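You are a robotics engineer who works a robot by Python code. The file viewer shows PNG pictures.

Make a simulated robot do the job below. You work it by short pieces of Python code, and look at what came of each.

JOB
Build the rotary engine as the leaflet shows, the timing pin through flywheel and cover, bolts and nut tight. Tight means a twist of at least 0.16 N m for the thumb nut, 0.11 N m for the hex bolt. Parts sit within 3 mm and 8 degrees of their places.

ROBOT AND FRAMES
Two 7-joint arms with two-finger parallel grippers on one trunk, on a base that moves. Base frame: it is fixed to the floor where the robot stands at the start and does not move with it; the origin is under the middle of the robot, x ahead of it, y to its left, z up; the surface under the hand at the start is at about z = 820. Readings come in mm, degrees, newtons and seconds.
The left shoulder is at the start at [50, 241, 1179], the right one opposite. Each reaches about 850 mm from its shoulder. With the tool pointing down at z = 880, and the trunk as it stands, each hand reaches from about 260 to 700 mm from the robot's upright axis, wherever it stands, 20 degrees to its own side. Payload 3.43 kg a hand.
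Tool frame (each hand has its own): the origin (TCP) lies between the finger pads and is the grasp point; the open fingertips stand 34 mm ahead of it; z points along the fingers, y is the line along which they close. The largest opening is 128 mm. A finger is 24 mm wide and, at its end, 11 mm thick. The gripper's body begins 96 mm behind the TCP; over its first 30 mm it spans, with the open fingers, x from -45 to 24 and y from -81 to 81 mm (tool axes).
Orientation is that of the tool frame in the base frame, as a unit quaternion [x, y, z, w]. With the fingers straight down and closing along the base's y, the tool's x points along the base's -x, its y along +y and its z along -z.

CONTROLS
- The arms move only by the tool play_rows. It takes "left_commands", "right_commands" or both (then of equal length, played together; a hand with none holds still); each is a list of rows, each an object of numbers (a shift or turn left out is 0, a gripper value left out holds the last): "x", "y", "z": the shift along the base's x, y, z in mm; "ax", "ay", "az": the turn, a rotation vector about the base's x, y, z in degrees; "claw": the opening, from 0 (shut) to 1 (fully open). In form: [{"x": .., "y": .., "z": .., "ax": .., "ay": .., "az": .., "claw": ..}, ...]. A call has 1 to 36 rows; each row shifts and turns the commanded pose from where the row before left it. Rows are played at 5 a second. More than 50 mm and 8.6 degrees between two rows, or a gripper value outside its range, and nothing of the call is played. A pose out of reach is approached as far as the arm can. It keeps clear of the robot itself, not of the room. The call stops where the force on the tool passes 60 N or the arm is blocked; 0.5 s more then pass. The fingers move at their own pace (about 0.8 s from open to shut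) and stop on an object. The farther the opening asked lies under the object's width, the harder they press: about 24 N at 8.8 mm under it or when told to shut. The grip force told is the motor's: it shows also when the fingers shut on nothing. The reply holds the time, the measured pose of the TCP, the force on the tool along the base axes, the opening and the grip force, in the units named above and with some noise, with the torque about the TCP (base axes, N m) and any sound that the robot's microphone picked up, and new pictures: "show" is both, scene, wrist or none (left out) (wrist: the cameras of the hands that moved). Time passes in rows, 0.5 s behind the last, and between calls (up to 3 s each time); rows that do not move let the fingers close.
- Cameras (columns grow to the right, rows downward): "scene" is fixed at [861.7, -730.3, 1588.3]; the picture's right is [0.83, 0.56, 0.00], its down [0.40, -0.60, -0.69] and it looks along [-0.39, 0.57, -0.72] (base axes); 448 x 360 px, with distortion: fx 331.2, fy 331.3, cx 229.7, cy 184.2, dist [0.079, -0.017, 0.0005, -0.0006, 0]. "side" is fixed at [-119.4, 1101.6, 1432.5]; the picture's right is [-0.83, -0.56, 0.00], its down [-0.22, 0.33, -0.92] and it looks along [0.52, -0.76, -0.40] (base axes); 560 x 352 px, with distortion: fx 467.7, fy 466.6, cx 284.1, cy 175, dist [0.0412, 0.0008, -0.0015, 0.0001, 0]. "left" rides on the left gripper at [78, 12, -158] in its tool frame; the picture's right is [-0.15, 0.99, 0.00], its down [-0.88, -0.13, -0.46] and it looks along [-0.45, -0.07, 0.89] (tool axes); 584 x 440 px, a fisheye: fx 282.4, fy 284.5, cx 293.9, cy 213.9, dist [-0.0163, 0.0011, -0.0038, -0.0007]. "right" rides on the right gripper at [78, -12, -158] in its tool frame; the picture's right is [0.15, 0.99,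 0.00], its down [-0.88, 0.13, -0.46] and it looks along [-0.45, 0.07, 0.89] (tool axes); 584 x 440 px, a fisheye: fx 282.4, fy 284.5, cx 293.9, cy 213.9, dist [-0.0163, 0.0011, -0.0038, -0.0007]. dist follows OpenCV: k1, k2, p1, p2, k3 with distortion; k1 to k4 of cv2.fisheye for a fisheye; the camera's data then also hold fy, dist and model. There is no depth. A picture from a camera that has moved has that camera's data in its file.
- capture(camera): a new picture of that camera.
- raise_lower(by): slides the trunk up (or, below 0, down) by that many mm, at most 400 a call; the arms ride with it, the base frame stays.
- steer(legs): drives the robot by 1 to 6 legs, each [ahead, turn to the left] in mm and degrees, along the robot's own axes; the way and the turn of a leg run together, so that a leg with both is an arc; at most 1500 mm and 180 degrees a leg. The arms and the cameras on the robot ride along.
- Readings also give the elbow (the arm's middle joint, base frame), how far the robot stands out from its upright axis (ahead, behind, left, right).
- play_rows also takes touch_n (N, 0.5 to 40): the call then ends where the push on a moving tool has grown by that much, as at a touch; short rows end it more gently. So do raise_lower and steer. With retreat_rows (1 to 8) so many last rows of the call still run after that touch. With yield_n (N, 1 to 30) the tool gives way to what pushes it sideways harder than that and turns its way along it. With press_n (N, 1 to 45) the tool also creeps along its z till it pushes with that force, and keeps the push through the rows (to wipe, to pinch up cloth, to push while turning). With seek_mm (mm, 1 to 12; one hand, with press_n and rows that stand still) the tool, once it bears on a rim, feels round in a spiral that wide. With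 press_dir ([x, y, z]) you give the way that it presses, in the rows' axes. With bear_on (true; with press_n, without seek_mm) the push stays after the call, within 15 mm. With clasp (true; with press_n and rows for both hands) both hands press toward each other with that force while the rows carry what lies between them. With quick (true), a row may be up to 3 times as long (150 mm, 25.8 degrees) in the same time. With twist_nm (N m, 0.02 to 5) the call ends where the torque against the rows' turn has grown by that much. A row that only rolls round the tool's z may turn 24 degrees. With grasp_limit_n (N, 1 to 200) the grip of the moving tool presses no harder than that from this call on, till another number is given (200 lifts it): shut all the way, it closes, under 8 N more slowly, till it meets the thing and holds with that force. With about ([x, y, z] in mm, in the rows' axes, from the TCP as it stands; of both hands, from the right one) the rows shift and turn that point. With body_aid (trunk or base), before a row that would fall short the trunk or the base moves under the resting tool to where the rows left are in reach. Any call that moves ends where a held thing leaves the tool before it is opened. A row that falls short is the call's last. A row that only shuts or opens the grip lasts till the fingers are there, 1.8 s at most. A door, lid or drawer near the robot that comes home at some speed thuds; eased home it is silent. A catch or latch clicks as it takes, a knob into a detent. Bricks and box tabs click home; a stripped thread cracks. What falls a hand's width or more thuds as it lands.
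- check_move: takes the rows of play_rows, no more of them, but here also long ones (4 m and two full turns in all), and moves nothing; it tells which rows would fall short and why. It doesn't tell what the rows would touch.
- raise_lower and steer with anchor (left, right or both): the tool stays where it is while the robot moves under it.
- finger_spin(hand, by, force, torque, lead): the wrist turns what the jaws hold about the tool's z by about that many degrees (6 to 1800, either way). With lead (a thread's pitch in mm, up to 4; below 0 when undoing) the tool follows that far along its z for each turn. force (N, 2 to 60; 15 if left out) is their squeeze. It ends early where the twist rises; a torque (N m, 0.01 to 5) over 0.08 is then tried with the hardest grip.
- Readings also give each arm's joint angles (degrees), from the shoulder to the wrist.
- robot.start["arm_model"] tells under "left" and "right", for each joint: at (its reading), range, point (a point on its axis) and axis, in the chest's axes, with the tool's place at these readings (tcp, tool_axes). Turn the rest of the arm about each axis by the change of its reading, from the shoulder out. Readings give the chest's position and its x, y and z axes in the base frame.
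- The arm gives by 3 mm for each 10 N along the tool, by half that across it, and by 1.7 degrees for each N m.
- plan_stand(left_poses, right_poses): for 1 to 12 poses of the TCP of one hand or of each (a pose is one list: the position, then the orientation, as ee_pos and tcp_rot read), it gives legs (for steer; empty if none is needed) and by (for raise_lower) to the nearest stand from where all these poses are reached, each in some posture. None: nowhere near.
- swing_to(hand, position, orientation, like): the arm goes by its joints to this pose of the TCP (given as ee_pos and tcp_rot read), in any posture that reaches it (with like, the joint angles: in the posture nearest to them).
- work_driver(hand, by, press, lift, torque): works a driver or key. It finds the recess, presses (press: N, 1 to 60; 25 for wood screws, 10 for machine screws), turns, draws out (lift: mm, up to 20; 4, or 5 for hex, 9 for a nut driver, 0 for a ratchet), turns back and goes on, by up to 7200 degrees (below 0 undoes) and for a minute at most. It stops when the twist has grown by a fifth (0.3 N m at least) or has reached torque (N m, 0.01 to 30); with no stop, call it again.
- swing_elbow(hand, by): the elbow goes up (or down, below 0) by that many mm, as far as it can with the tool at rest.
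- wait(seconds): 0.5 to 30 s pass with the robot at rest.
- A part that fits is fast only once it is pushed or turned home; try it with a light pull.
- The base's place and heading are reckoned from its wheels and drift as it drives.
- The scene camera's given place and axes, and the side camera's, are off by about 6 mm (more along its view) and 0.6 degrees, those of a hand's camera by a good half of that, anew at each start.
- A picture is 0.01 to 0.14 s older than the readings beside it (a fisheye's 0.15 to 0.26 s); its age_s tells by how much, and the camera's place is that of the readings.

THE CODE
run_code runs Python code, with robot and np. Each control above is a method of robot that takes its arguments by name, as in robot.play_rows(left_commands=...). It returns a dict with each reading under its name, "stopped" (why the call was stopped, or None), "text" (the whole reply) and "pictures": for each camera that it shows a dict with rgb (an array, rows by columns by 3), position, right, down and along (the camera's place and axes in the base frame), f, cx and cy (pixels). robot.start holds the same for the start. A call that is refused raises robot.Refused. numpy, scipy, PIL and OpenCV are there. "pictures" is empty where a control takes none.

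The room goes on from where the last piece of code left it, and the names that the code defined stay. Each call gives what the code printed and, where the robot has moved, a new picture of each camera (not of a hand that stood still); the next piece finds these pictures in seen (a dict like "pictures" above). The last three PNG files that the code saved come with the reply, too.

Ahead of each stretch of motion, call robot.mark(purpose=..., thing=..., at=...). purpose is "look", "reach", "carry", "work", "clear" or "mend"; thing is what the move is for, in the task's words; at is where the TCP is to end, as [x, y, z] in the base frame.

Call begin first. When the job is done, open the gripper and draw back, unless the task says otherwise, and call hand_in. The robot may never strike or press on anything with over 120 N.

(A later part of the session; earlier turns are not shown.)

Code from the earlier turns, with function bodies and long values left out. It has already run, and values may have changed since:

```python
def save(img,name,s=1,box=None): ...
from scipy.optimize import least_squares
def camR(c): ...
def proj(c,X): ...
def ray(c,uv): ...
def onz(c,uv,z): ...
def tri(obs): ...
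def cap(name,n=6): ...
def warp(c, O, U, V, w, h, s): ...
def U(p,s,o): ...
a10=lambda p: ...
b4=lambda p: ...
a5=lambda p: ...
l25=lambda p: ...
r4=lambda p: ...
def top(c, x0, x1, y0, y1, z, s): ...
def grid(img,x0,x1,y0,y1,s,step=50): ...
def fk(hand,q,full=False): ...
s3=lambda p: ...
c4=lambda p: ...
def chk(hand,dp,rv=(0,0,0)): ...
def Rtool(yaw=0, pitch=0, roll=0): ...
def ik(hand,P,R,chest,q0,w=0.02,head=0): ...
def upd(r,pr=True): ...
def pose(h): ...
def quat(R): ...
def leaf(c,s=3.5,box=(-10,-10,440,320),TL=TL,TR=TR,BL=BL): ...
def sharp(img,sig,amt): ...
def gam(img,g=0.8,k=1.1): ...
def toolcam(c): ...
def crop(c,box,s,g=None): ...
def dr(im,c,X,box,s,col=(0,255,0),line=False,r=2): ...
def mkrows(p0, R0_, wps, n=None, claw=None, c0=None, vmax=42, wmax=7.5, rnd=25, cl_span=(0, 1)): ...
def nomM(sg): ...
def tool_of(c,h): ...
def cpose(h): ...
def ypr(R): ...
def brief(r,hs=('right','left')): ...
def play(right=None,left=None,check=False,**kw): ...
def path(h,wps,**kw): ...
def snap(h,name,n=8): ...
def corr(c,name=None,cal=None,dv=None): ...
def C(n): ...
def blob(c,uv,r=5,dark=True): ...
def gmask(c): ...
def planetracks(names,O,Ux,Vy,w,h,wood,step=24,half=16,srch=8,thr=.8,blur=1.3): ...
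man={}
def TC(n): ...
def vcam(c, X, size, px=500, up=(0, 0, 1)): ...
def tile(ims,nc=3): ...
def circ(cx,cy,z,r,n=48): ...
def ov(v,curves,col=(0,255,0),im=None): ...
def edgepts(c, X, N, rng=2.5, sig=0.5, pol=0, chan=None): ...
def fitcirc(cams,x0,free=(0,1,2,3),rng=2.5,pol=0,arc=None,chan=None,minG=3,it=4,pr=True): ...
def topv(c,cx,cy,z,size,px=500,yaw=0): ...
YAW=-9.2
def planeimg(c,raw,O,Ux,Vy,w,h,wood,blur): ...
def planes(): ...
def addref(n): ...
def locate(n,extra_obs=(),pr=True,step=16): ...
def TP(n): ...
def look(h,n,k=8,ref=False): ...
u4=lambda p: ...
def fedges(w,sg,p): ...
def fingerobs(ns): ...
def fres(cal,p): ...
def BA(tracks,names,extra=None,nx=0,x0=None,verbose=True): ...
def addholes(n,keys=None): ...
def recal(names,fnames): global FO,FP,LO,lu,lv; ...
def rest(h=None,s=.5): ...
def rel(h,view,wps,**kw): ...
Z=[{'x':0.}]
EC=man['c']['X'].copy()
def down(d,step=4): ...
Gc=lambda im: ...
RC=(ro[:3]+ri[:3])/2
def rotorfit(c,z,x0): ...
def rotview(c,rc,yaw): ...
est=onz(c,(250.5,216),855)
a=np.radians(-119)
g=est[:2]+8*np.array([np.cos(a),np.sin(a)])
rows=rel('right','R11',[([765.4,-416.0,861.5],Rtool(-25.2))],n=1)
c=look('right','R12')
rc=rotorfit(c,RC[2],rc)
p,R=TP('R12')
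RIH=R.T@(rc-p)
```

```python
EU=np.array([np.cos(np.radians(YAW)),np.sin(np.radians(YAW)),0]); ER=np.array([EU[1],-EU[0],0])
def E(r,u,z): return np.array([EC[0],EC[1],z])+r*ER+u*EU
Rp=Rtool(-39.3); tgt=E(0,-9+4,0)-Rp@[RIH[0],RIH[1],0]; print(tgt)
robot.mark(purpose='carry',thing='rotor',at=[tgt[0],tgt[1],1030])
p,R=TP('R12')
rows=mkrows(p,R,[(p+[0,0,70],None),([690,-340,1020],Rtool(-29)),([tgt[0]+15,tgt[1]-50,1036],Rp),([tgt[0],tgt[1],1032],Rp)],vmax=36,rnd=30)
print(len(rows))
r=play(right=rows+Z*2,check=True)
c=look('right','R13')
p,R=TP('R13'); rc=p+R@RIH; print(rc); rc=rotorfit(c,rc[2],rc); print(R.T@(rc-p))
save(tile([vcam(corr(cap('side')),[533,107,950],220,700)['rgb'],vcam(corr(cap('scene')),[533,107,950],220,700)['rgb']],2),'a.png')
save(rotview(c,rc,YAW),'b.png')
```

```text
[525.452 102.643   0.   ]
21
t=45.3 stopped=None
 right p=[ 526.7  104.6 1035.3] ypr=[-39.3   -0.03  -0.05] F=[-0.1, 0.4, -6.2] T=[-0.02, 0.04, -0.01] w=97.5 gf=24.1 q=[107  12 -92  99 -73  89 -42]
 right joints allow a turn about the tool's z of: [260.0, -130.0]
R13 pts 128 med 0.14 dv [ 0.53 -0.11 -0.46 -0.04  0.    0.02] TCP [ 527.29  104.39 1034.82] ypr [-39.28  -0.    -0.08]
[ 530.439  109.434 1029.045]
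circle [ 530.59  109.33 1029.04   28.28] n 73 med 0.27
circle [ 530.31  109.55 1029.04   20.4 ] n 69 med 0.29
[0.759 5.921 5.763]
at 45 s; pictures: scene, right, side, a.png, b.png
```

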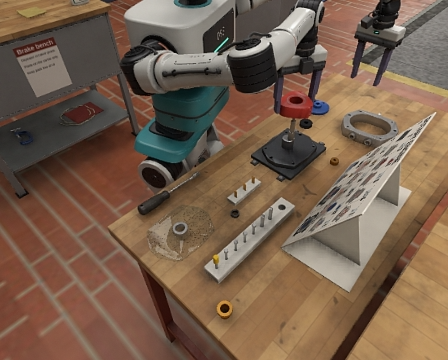

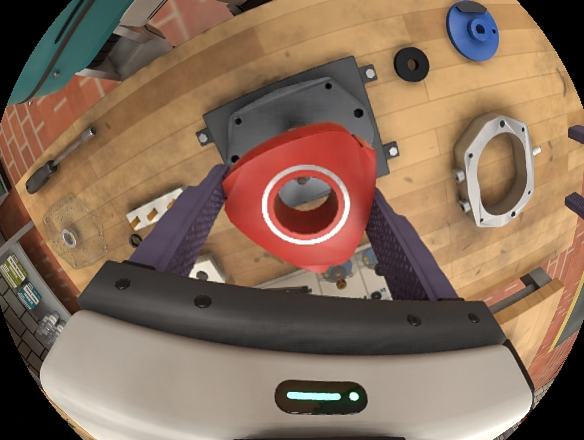

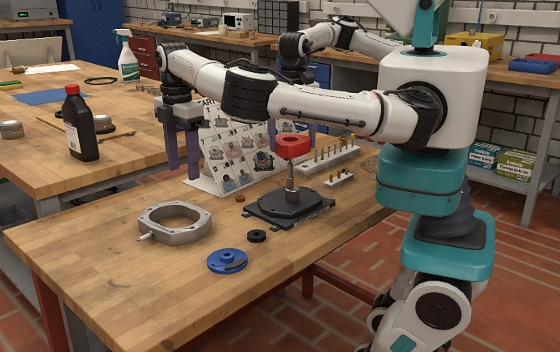

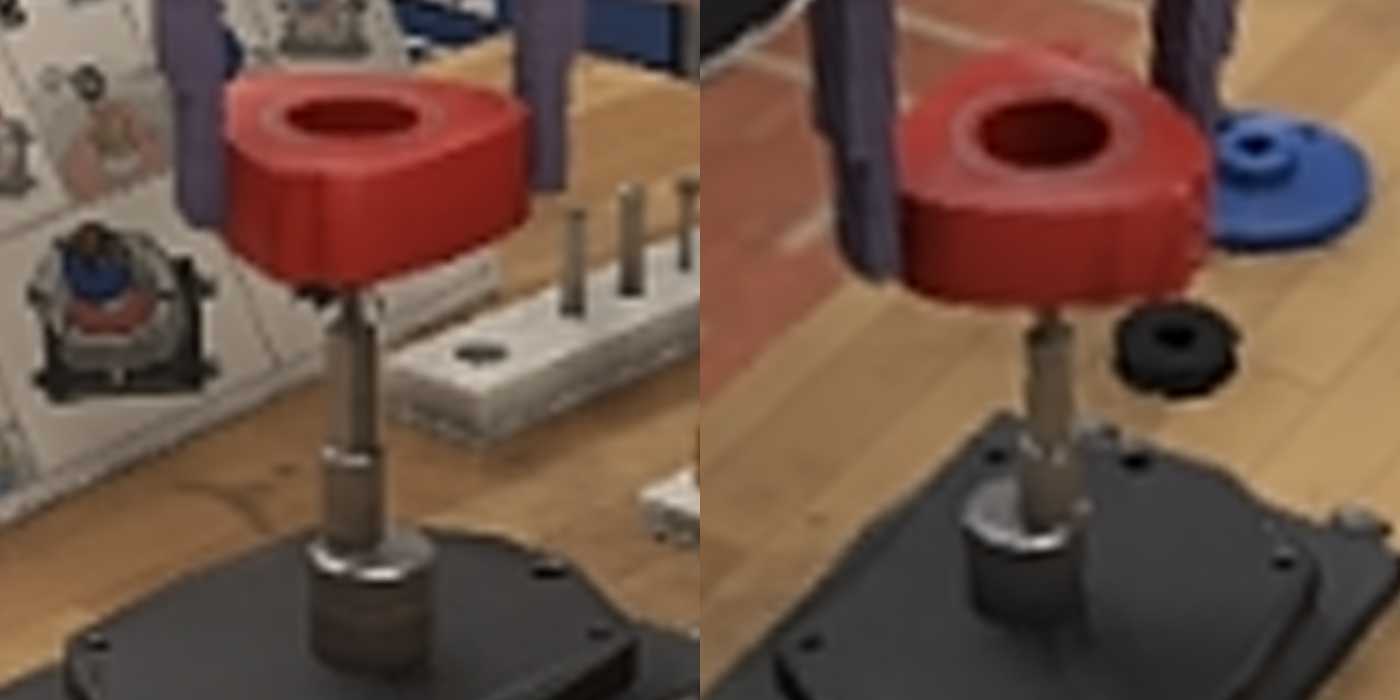

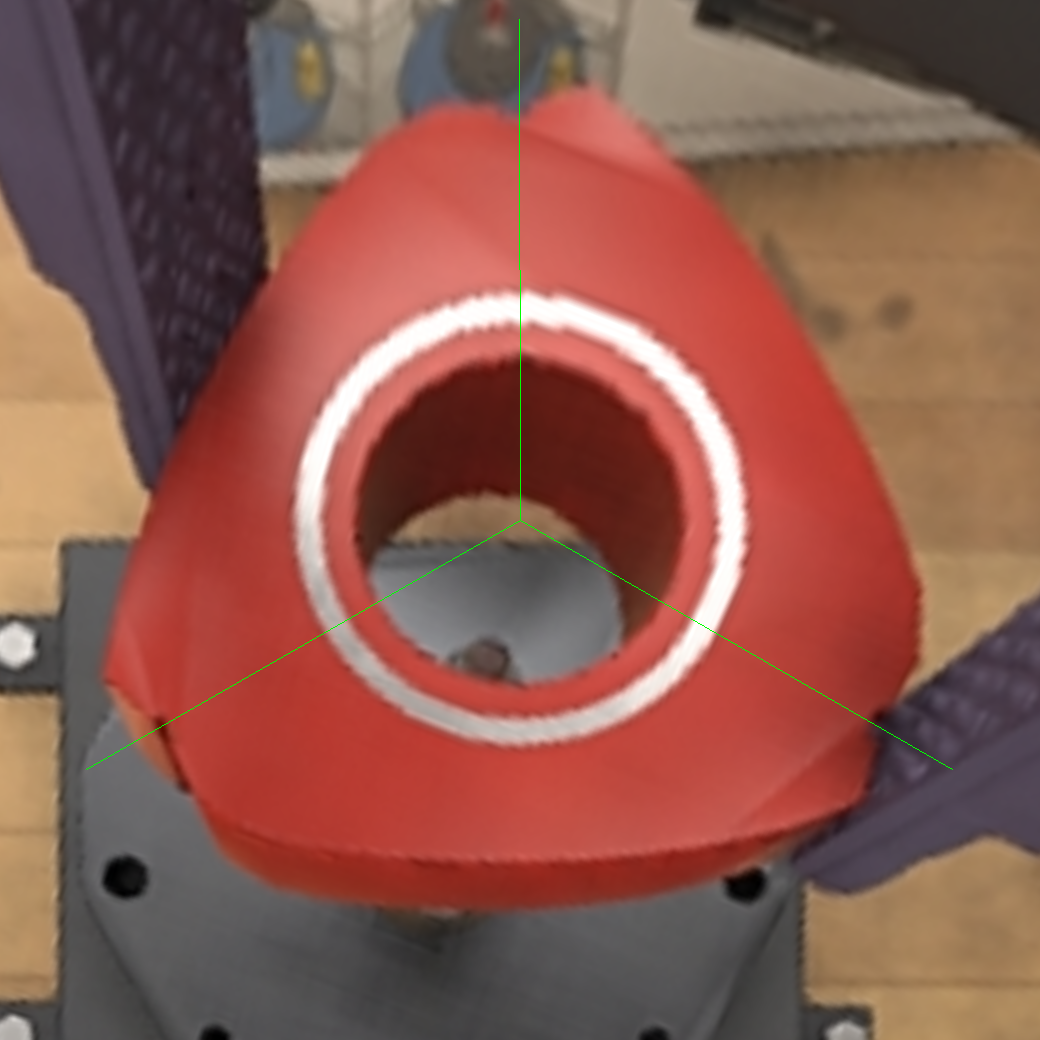

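```python
def cylfit(cams,x0,z0,z1,r,free=(0,1,2),rng=1.8,pr=True,chan=None,pol=0):
    x=np.array([x0[0],x0[1],r],float); free=list(free)
    def lines(c,x):
        w=np.array([x[0],x[1]])-c['position'][:2]; d=np.linalg.norm(w); w/=d; n=np.array([-w[1],w[0]]); s=x[2]/d; out=[]
        for sg in(-1,1):
            nn=sg*n*np.sqrt(1-s*s)-w*s; q=x[:2]+x[2]*nn; out.append((np.linspace([q[0],q[1],z0],[q[0],q[1],z1],16),np.tile([nn[0],nn[1],0],(16,1))))
        return out
    for it in range(4):
        ob=[]
        for c in cams:
            for k,(X,N) in enumerate(lines(c,x)):
                u,g,n=edgepts(c,X,N,max(rng*.75**it,1.1),chan=chan,pol=pol); ok=g>4; ob.append((c,k,ok,u[ok],n[ok]))
        def f(p):
            y=x.copy(); y[free]=p
            return np.concatenate([((proj(c,lines(c,y)[k][0][ok])-u)*n).sum(1) for c,k,ok,u,n in ob])
        s=least_squares(f,x[free],loss='cauchy',f_scale=.25); x[free]=s.x
    if pr: print('cyl',x.round(2),'n',len(s.fun),'med',np.median(np.abs(s.fun)).round(2))
    return x
SD=corr(cap('side',12)); SC=corr(cap('scene',12))
def toE(X): d=np.array(X[:2])-EC[:2]; return np.array([d@ER[:2],d@EU[:2]])
j=cylfit([SD,SC],EC,890,910,10); l=cylfit([SD,SC],E(0,-9,0),853,878,20); print(toE(j),toE(l))
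lb=fitcirc([C('R7')],[*E(0,-9,883.5),18.2],free=(0,1,3),rng=2,arc=(-.3,1)); print(toE(lb))
cur=[circ(*E(0,-9,883),20),circ(*E(0,-9,848.3),20),circ(*E(0,0,914),10),circ(*E(0,0,956.5),8)]
save(tile([ov(vcam(c,[533,107,900],130,700),cur) for c in(SD,SC)],2),'a.png')
```

```text
cyl [533.59 104.12   9.92] n 52 med 0.01
cyl [524.16 108.04  19.76] n 54 med 0.1
[2.733 0.487] [ 0.377 -9.444]
circle [523.55 107.72 883.5   18.42] n 40 med 0.29
[ 0.786 -9.995]
at 45 s; pictures: a.png
```

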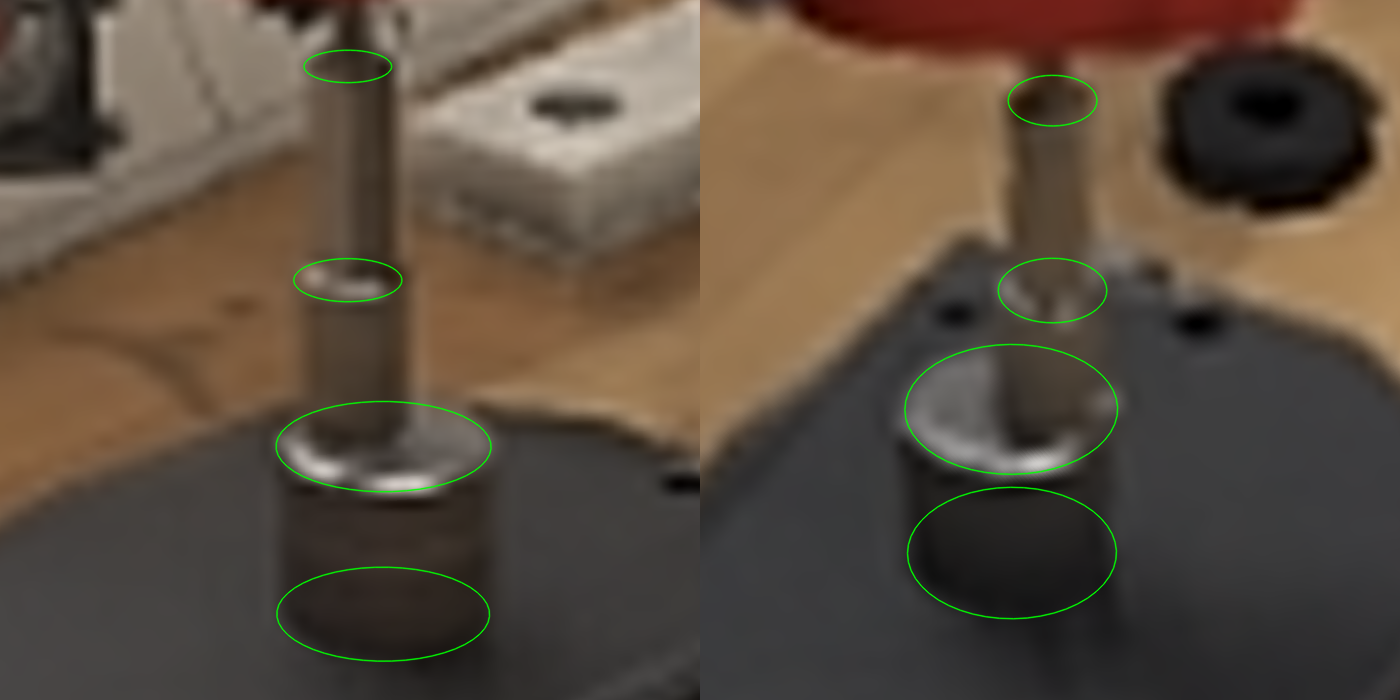

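```python
off=Rp@[RIH[0],RIH[1],0]
LB=E(.3,-9.3,0)
robot.mark(purpose='carry',thing='rotor',at=list(LB-off+[0,0,890]))
rows=rel('right','R13',[(E(0,-6,1000)-off,Rp),(E(0,-6.5,960)-off,Rp),(LB-off+[0,0,931],Rp)],n=11,rnd=8)
r=play(right=rows+Z*2)
c=look('right','R14')
p,R=TP('R14'); rc=p+R@RIH; print(rc,toE(rc))
v=vcam(c,E(0,-9,900),110,800); save(ov(v,[circ(LB[0],LB[1],882.5,18.5),circ(rc[0],rc[1],rc[2]-36,20.4),circ(*E(0,0,914),10),circ(*E(0,0,956.5),8),circ(*E(0,0,972),4)]),'a.png')
```

```text
t=48.0 stopped=None
 right p=[518.8 100.7 929.6] ypr=[-39.36  -0.05  -0.16] F=[0.4, -0.6, -5.7] T=[-0.07, 0.02, -0.03] w=97.5 gf=24.4 q=[  98   11 -100  103  -84   80  -39]
 right joints allow a turn about the tool's z of: [210.0, -130.0]
R14 pts 122 med 0.14 dv [ 1.35  1.48 -0.36  0.   -0.08  0.09] TCP [520.38 102.29 929.33] ypr [-39.27   0.01  -0.11]
[523.528 107.341 923.558] [ 1.163 -9.956]
at 48 s; pictures: scene, right, side, a.png
```

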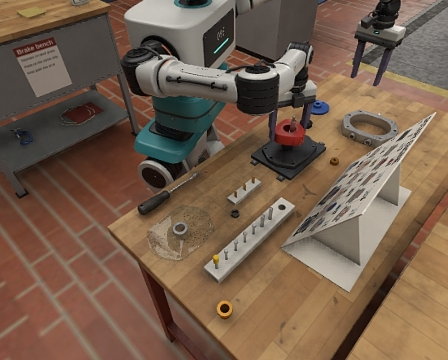

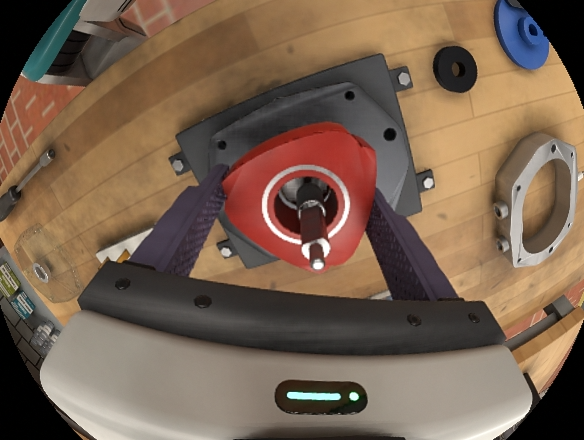

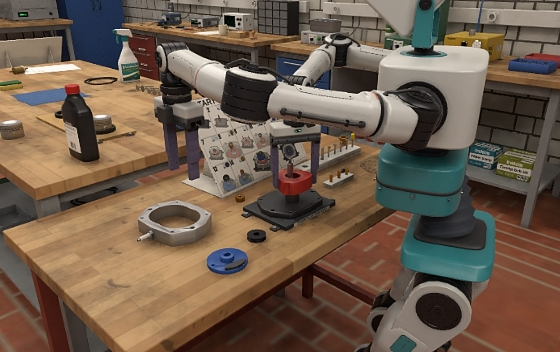

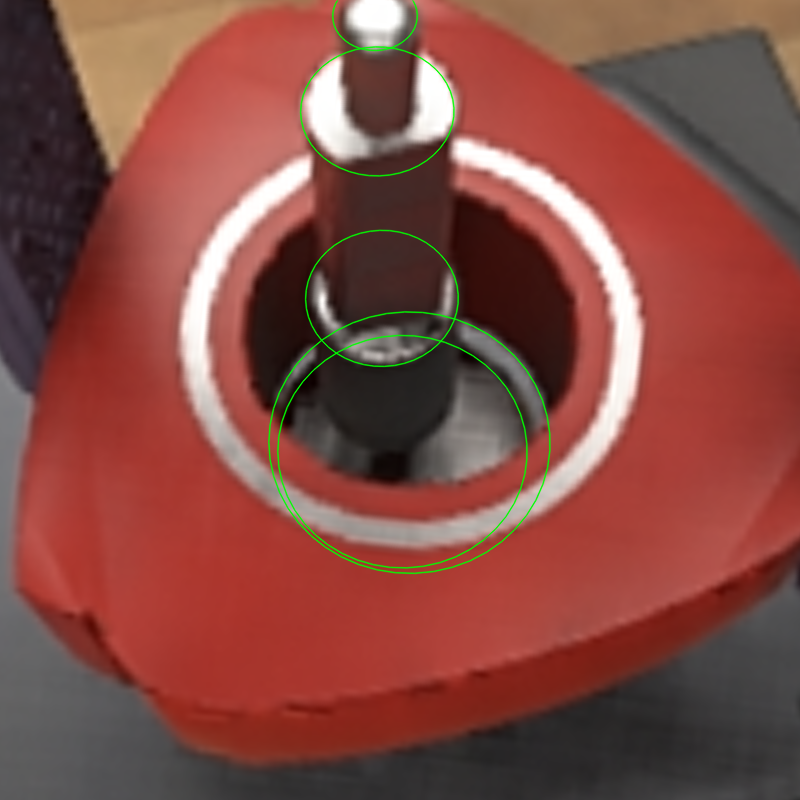

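```python
rows=rel('right','R14',[(LB-off+[0.2,0.2,928],Rp)],n=1)+down(10,2.5)+down(31,4.5)
r=play(right=rows,touch_n=10)
r=rest('right')
c=look('right','R15')
p,R=TP('R15'); rc=p+R@RIH; print(rc,toE(rc)); rc=rotorfit(c,rc[2],rc); print(toE(rc))
save(rotview(c,rc,YAW),'b.png')
```

```text
t=51.3 stopped=stopped in row 12 (right hand): the force on the tool changed by as much as was asked; the commanded pose now lies on the row's line, as far along as the tool got
 right p=[522.7 102.2 891.4] ypr=[-39.26   0.06  -0.15] F=[-0.3, 0.6, -2.5] T=[0.0, -0.09, -0.01] w=97.5 gf=23.8 q=[  94   10 -104  102  -88   77  -38]
 right joints allow a turn about the tool's z of: [210.0, -130.0] | stopped in row 12 (right hand): the force on the tool changed by as much as was asked; the commanded pose now lies on the row's line, as far along as the tool got
t=51.8 stopped=None
 right p=[523.7 103.3 890.7] ypr=[-39.25  -0.17   0.29] F=[0.4, 0.9, -2.2] T=[-0.15, 0.1, -0.02] w=97.5 gf=23.9 q=[  94   11 -104  102  -89   76  -38]
R15 pts 83 med 0.15 dv [-1.28  1.    0.17 -0.26  0.15 -0.01] TCP [521.97 103.57 890.89] ypr [-39.27  -0.12  -0.01]
[525.108 108.63  885.128] [-0.362 -8.603]
circle [525.28 108.59 885.13  28.28] n 62 med 0.19
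circle [524.9  108.73 885.13  20.4 ] n 59 med 0.24
[-0.39  -8.625]
at 52 s; pictures: scene, right, side, b.png
```

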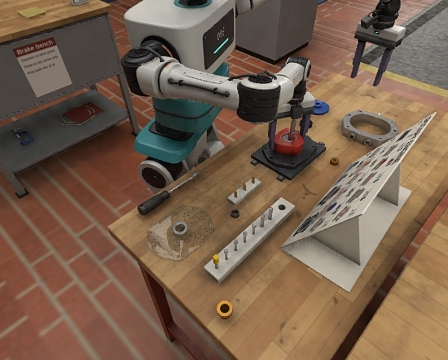

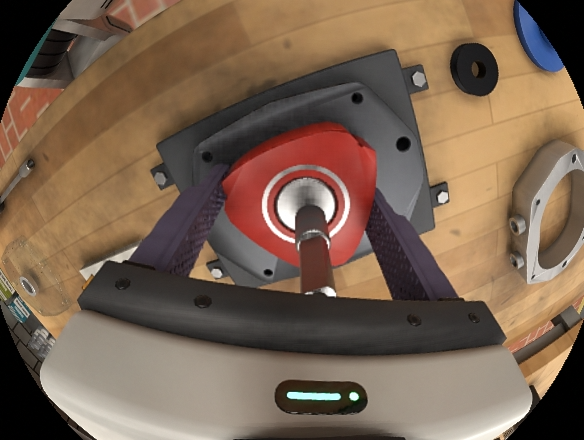

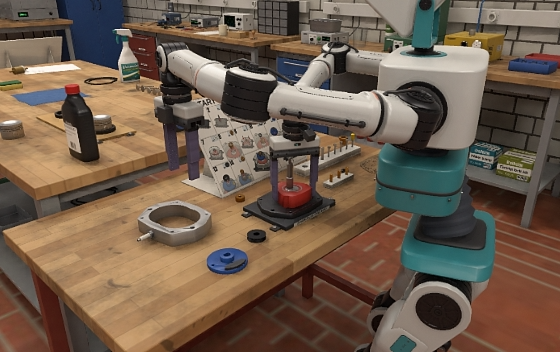

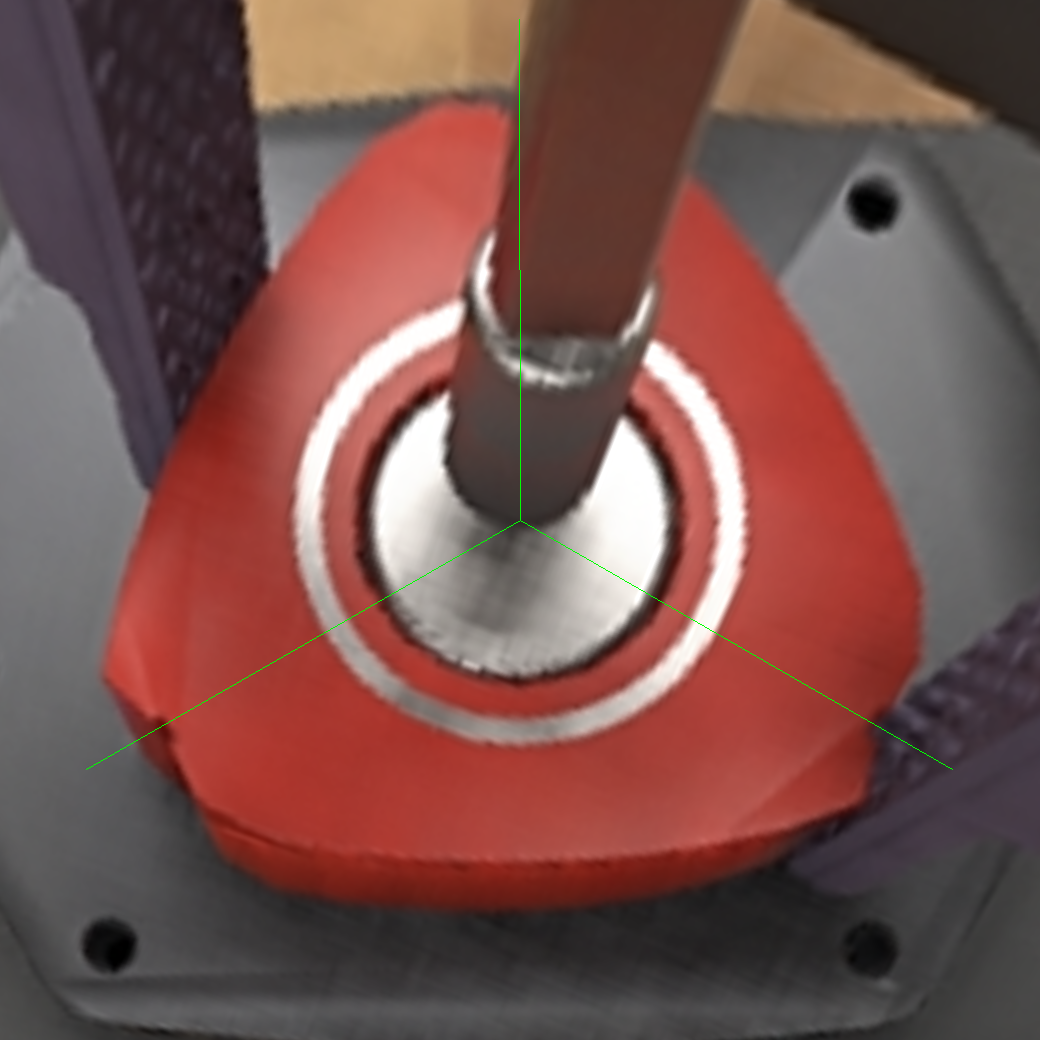

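```python
RK=np.array([633.9,-138.4,843.3])
def rack(d,z): return np.array([RK[0],RK[1],z])+ER*d
vs={n:vcam(C(n),rack(65,865),90) for n in ['R1','R3','R4d','R8','L2','R6']}
save(tile([v['rgb'] for v in vs.values()]),'a.png')
vs2={n:vcam(C(n),rack(195,865),170) for n in ['R1','R3','R4d','R0','scene','side']}
save(tile([v['rgb'] for v in vs2.values()]),'b.png')
vs3={n:vcam(C(n),[500,-130,845],130) for n in ['R1','R3','R4d','R6','L2','side']}
save(tile([v['rgb'] for v in vs3.values()]),'c.png')
```

```text
at 52 s; pictures: a.png, b.png, c.png
```

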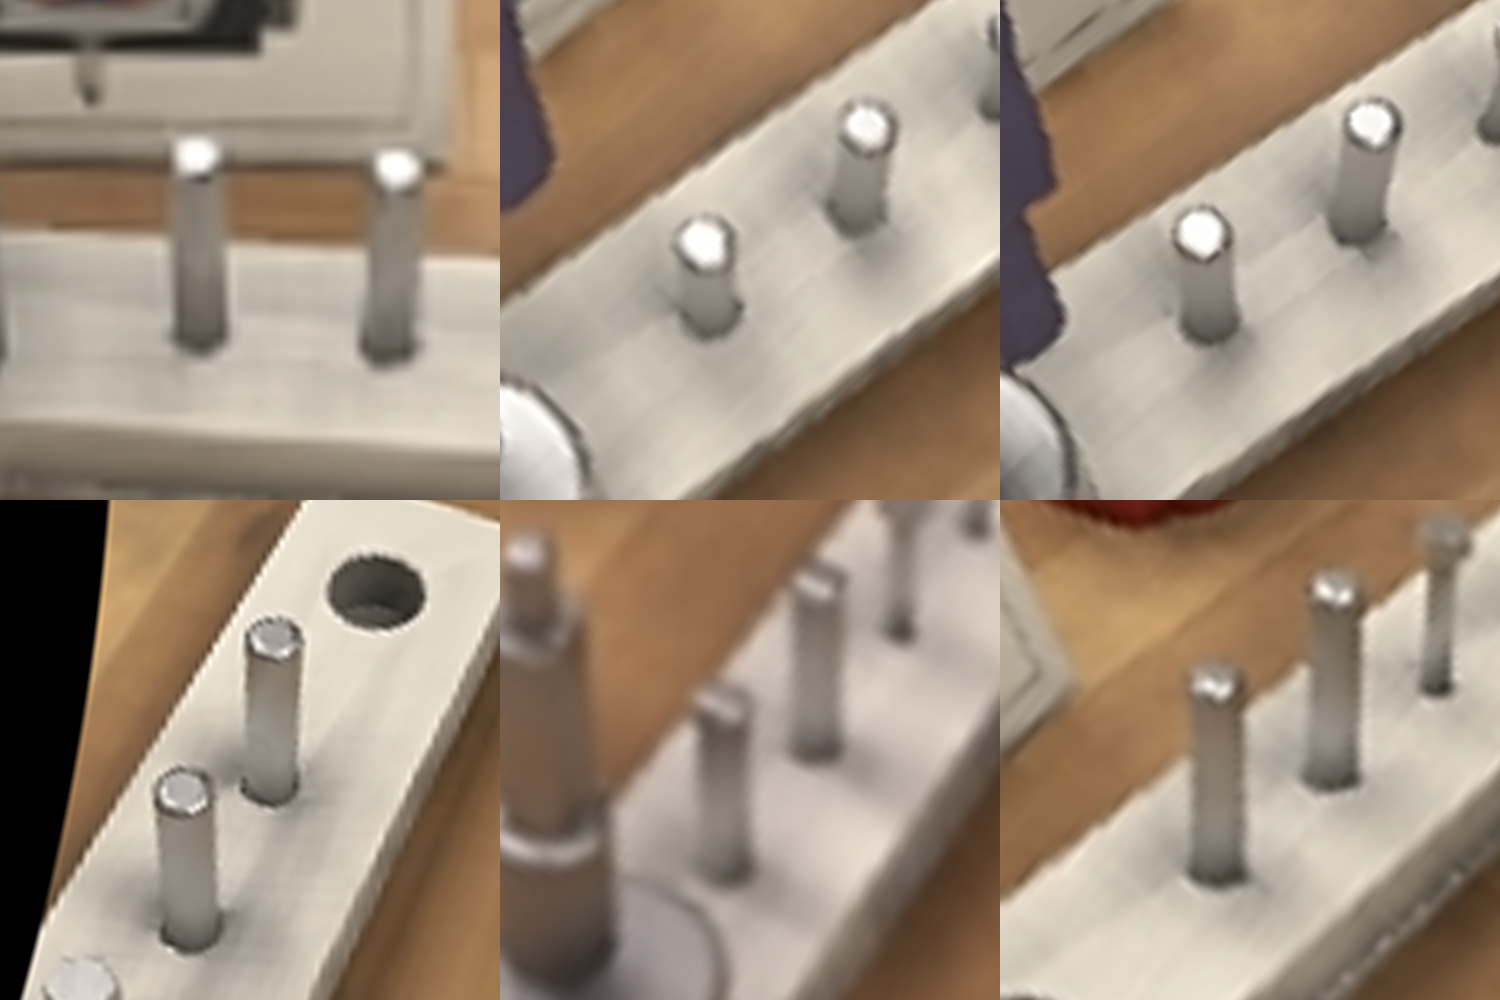

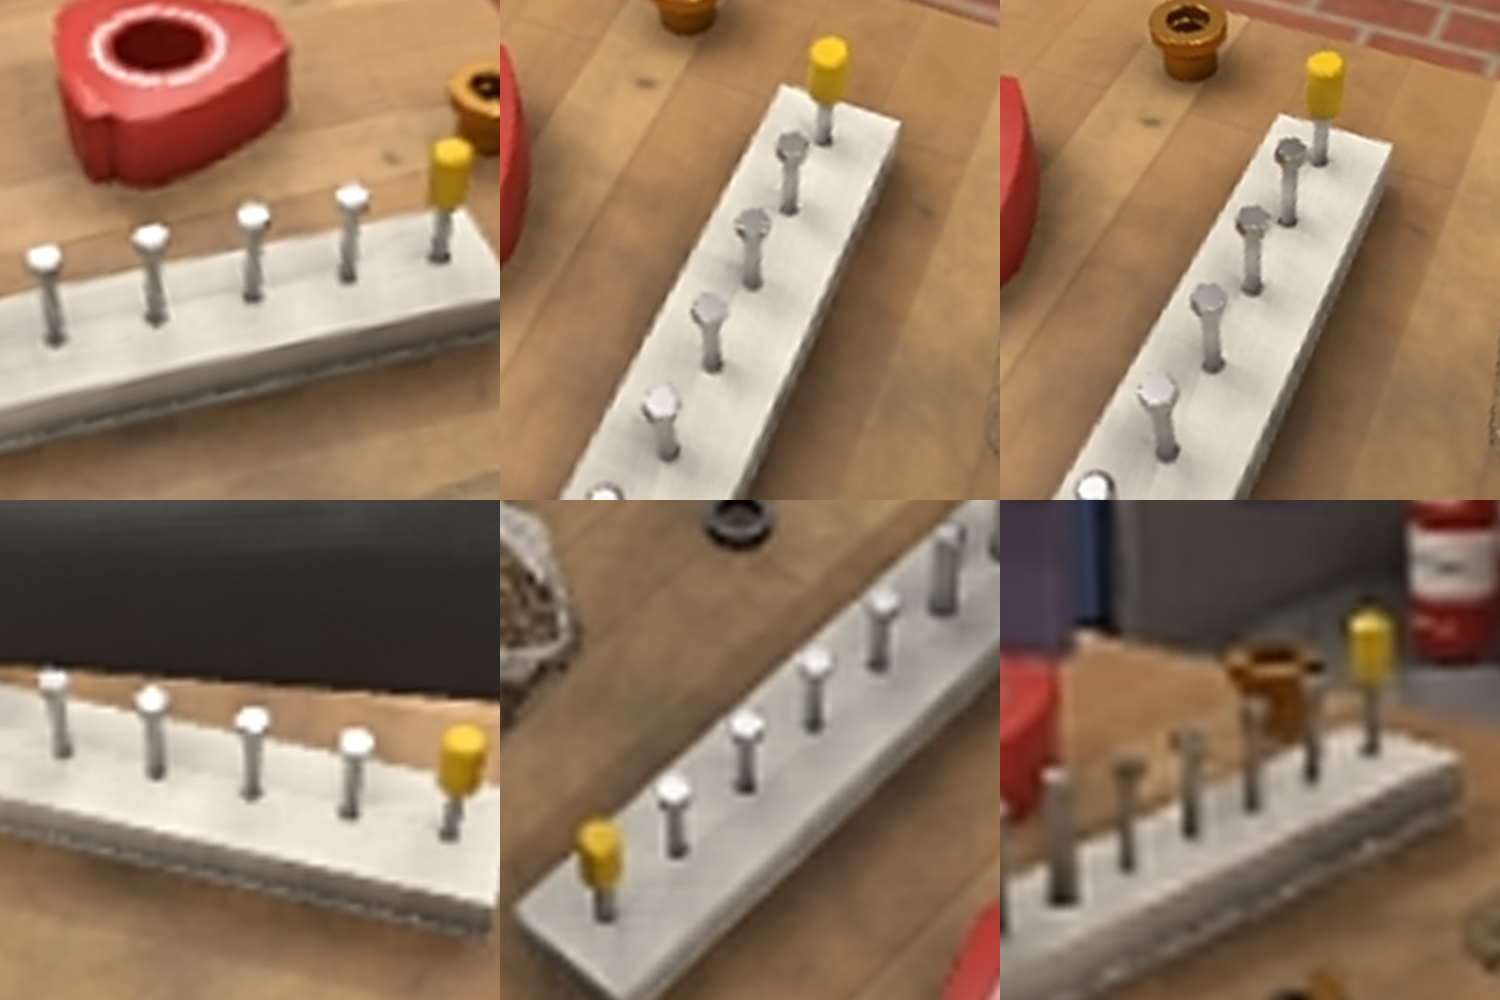

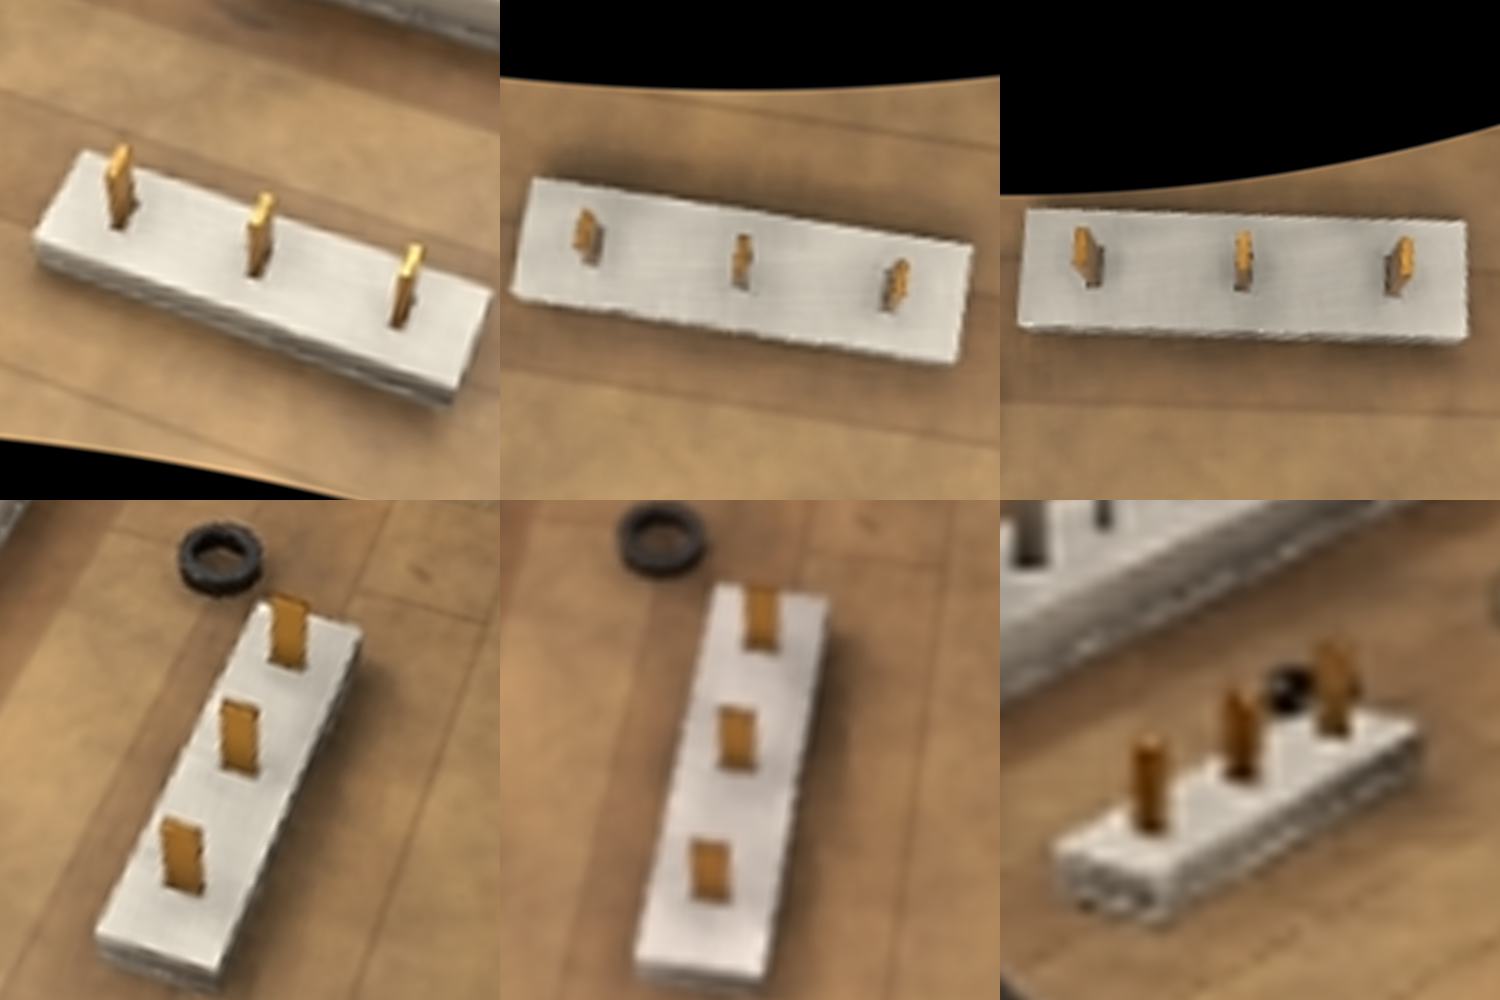

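```python
def T6(vs,pts):
    # pts given in the 3x2 tile picture
    vl=list(vs.values()); ob=[(vl[int(p[1]//500)*3+int(p[0]//500)],(p[0]%500,p[1]%500)) for p in pts]
    X,e=tri(ob); print(X.round(2),np.abs(e).max()); return X
D1=T6(vs,[(197,157),(704,243),(1201,233),(274,637),(722,703),(1217,683)])
D2=T6(vs,[(397,169),(867,126),(1372,124),(184,790),(818,580),(1333,589)])
for D in(D1,D2): cylfit([C(n) for n in ['R1','R8','R6','L2']],D,848,D[2]-8,5)
B1=T6(vs2,[(44,258),(660,401),(1156,389),(53,682),(883,601)])
B2=T6(vs2,[(150,237),(708,307),(1208,297),(152,699),(816,660)])
B3=T6(vs2,[(253,215),(752,221),(1252,217),(252,719),(746,723)])
B4=T6(vs2,[(352,196),(792,144),(1290,150),(356,742),(673,789)])
PN=T6(vs2,[(452,150),(829,50),(1325,63),(464,741),(599,834),(1370,620)])
SE=[T6(vs3,[(118,160),(583,227),(1080,244),(180,821),(709,844),(1150,741)]),T6(vs3,[(261,209),(742,251),(1243,247),(238,705),(736,709)]),T6(vs3,[(412,260),(902,276),(1407,253),(289,598),(762,588)])]
```

```text
[ 625.27 -193.25  885.86] 2.4
[ 619.56 -227.76  886.01] 1.6
cyl [ 625.2  -193.44    4.9 ] n 126 med 0.1
cyl [ 619.42 -228.23    4.88] n 125 med 0.1
[ 613.66 -262.66  880.2 ] 1.4
[ 607.79 -297.08  880.79] 1.7
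[ 601.98 -331.69  881.14] 0.8
[ 596.13 -366.34  880.49] 1.4
[ 590.34 -400.34  892.8 ] 1.8
[ 508.46 -128.89  848.9 ] 178.3
[ 503.03 -131.99  860.27] 1.8
[ 500.23 -127.26  897.81] 173.9
at 52 s; pictures: none, as the robot has not moved
```

```python
SE=[T6(vs3,[(118,160),(902,276),(1407,253),(180,821),(709,844),(1150,741)]),SE[1],T6(vs3,[(412,260),(583,227),(1080,244),(289,598),(762,588)])]
robot.mark(purpose='clear',thing='rotor',at=[522,103,1015])
r=play(right=[{'claw':118/128}])
p,R=cpose('right')
robot.mark(purpose='reach',thing='first dowel',at=[625.2,-193.4,935])
rows=mkrows(p,R,[(p+[0,0,135],None),([545,40,1030],Rtool(-32)),([625.2,-193.4,965],Rtool(YAW)),([625.2,-193.4,935],None)],claw=24,c0=118,cl_span=(.45,.46),rnd=18)
print(len(rows))
r=play(right=rows+Z*2,check=True)
c=look('right','R16',ref=True)
def pinview(c,X,r,h,size=60,px=500):
    v=vcam(c,X,size,px); return ov(v,[circ(X[0],X[1],X[2],r),circ(X[0],X[1],X[2]-h,r)])
save(tile([pinview(c,D1,5,42.5),vcam(corr(cap('side')),[533,107,880],150)['rgb'],vcam(corr(cap('scene')),[533,107,880],150)['rgb']]),'a.png')
```

```text
[509.68 -92.64 860.18] 3.6
[ 496.55 -171.6   860.07] 1.6
t=52.6 stopped=None
 right p=[523.8 103.4 890.9] ypr=[-39.27  -0.14   0.22] F=[0.3, -0.2, -0.7] T=[0.0, 0.0, 0.0] w=117.8 gf=0.0 q=[  94   11 -104  102  -89   76  -38]
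 right joints allow a turn about the tool's z of: [210.0, -130.0]
14
t=55.9 stopped=None
 right p=[ 621.2 -191.5  935.3] ypr=[-9.49  0.21  0.09] F=[0.3, 0.1, -0.4] T=[-0.03, 0.04, 0.01] w=24.2 gf=0.1 q=[  96   64  -98  114  -89   86 -109]
 right joints allow a turn about the tool's z of: [280.0, -60.0]
R16 pts 119 med 0.18 dv [ 0.17 -1.84  0.23 -0.    0.07  0.02] TCP [ 621.13 -193.37  935.45] ypr [-9.47  0.15  0.07]
at 56 s; pictures: scene, right, side, a.png
```

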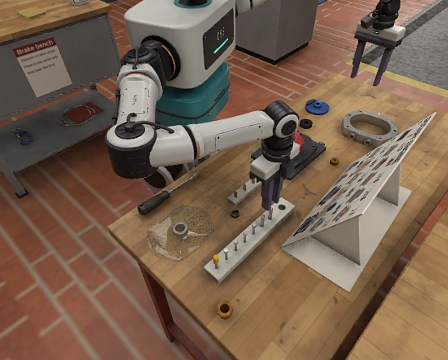

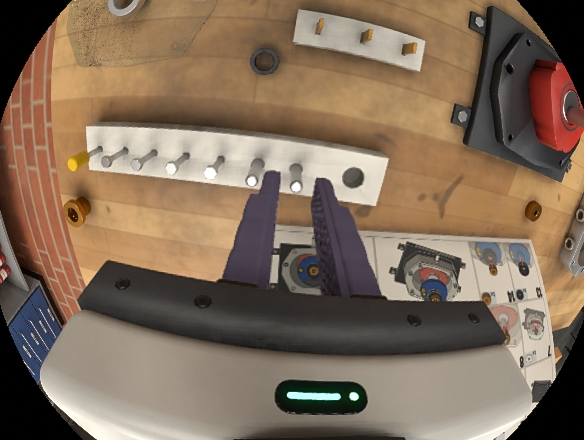

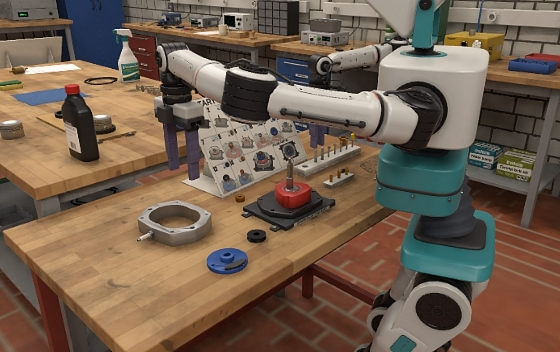

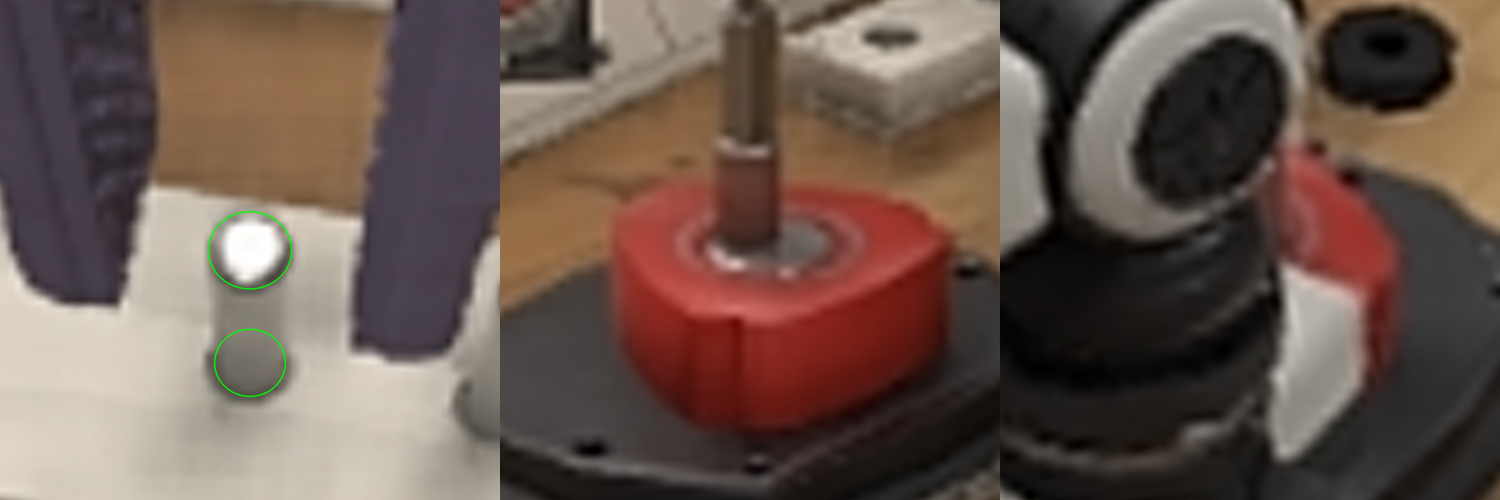

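```python
robot.mark(purpose='reach',thing='first dowel',at=[625.2,-193.4,900])
rows=rel('right','R16',[([625.2,-193.4,925],Rtool(YAW))],n=3)+down(25,5)
r=play(right=rows+Z*2,touch_n=8)
c=look('right','R17')
save(pinview(c,D1,5,42.5),'a.png')
```

```text
t=58.1 stopped=None
 right p=[ 627.9 -193.7  901.5] ypr=[-8.99  0.12 -0.2 ] F=[-0.2, 0.1, -0.1] T=[-0.02, -0.03, 0.0] w=24.2 gf=0.0 q=[  92   63 -100  112  -92   82 -110]
 right joints allow a turn about the tool's z of: [280.0, -60.0]
R17 pts 118 med 0.18 dv [-1.47 -0.74 -1.16  0.17 -0.02 -0.  ] TCP [ 626.47 -193.96  900.4 ] ypr [-8.99  0.11 -0.02]
at 58 s; pictures: scene, right, side, a.png
```

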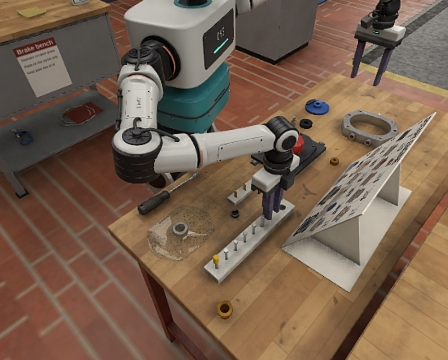

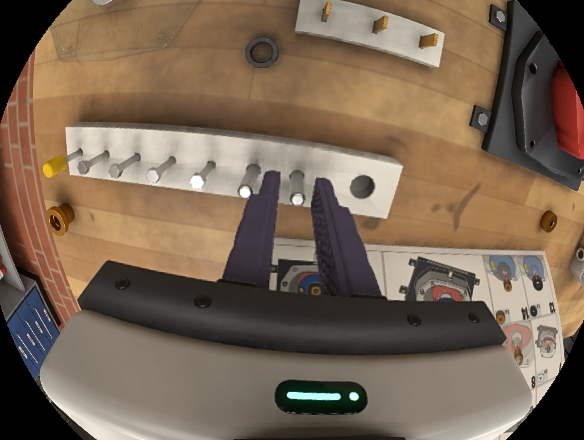

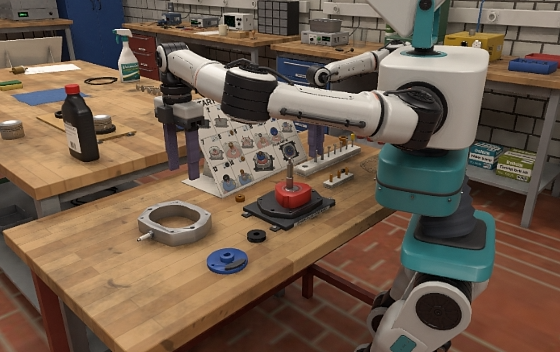

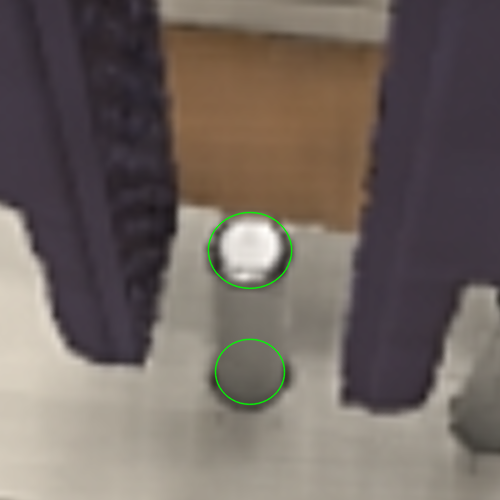

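```python
r=play(right=[{'y':.35,'claw':0.}]+Z*5)
c=look('right','R18')
def topfit(c,X,r,rng=2): return fitcirc([c],[X[0],X[1],X[2],r],free=(0,1),rng=rng)
save(pinview(c,D1,5,42.5),'a.png')
p,R=TP('R18'); DIH=R.T@(D1-p); print(DIH)
```

```text
t=60.3 stopped=None
 right p=[ 627.9 -193.7  901.5] ypr=[-8.99  0.13 -0.18] F=[-0.3, 0.9, -0.1] T=[0.02, -0.02, -0.02] w=8.8 gf=23.7 q=[  92   63 -100  112  -92   82 -111]
 right joints allow a turn about the tool's z of: [280.0, -60.0]
R18 pts 121 med 0.19 dv [-1.25 -0.77 -1.3   0.17  0.    0.01] TCP [ 626.65 -194.02  900.24] ypr [-8.98  0.1  -0.01]
[ 1.513  0.551 14.373]
at 60 s; pictures: scene, right, side, a.png
```

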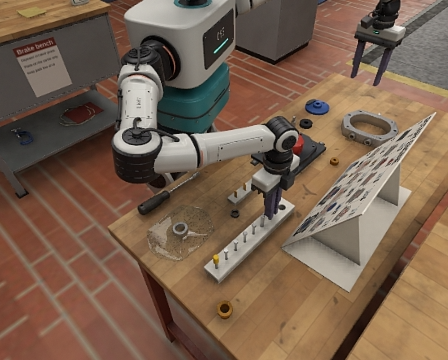

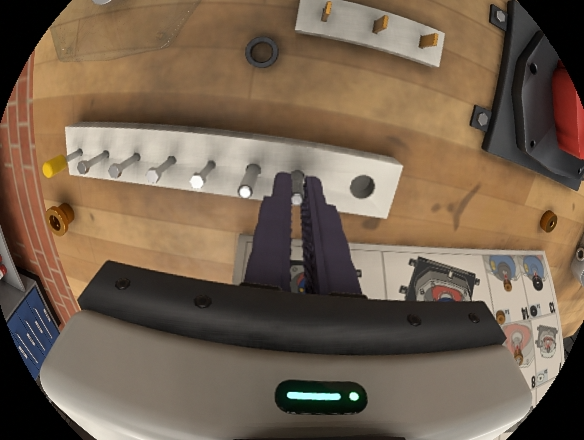

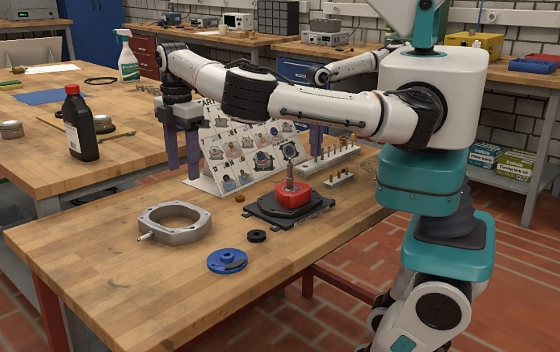

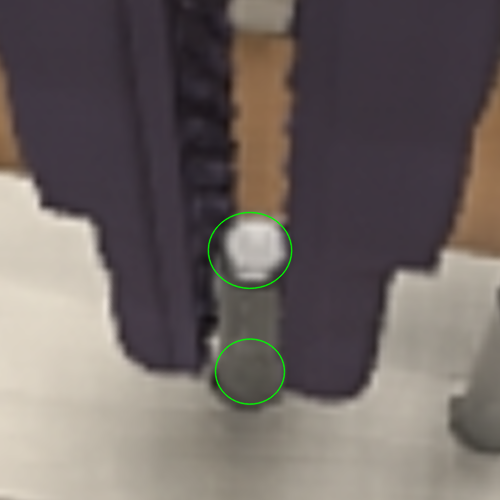

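```python
HL=man['dL']['X'].copy(); HR=man['dR']['X'].copy(); R9_=Rtool(YAW)
off=R9_@[1.5,0,0]; t=HL-off
robot.mark(purpose='carry',thing='first dowel',at=[t[0],t[1],942])
p,R=TP('R18')
rows=mkrows(p,R,[(p+[0,0,30],None)],n=4)+mkrows(p+[0,0,30],R,[(p+[0,0,65],None),([612,110,975],R9_),([t[0],t[1],968],None),([t[0],t[1],942],None)],vmax=38,rnd=20)
print(len(rows))
r=play(right=rows+Z*3,check=True)
c=look('right','R19',ref=True)
p,R=TP('R19'); d=p+R@[1.5,0,14.4]; print(d,d-HL)
SD=corr(cap('side'))
save(tile([ov(vcam(cc,HL+[0,0,35],100),[circ(*d,5),circ(d[0],d[1],d[2]-60,5),circ(*HL,5.3)]) for cc in(c,SD,corr(cap('scene')))]),'a.png')
```

```text
19
t=64.8 stopped=None
 right p=[535.4 192.7 940.7] ypr=[-9.48 -0.29 -0.01] F=[-0.5, -0.3, 0.3] T=[-0.03, -0.02, -0.02] w=8.8 gf=24.1 q=[ 94  -4 -95  81 -84  85 -75]
 right joints allow a turn about the tool's z of: [250.0, -90.0]
R19 pts 146 med 0.12 dv [ 0.07 -0.04  0.67  0.11 -0.06 -0.01] TCP [535.67 192.98 941.46] ypr [-9.49 -0.25  0.11]
[534.13  193.262 927.063] [ 1.245  3.053 78.285]
at 65 s; pictures: scene, right, side, a.png
```

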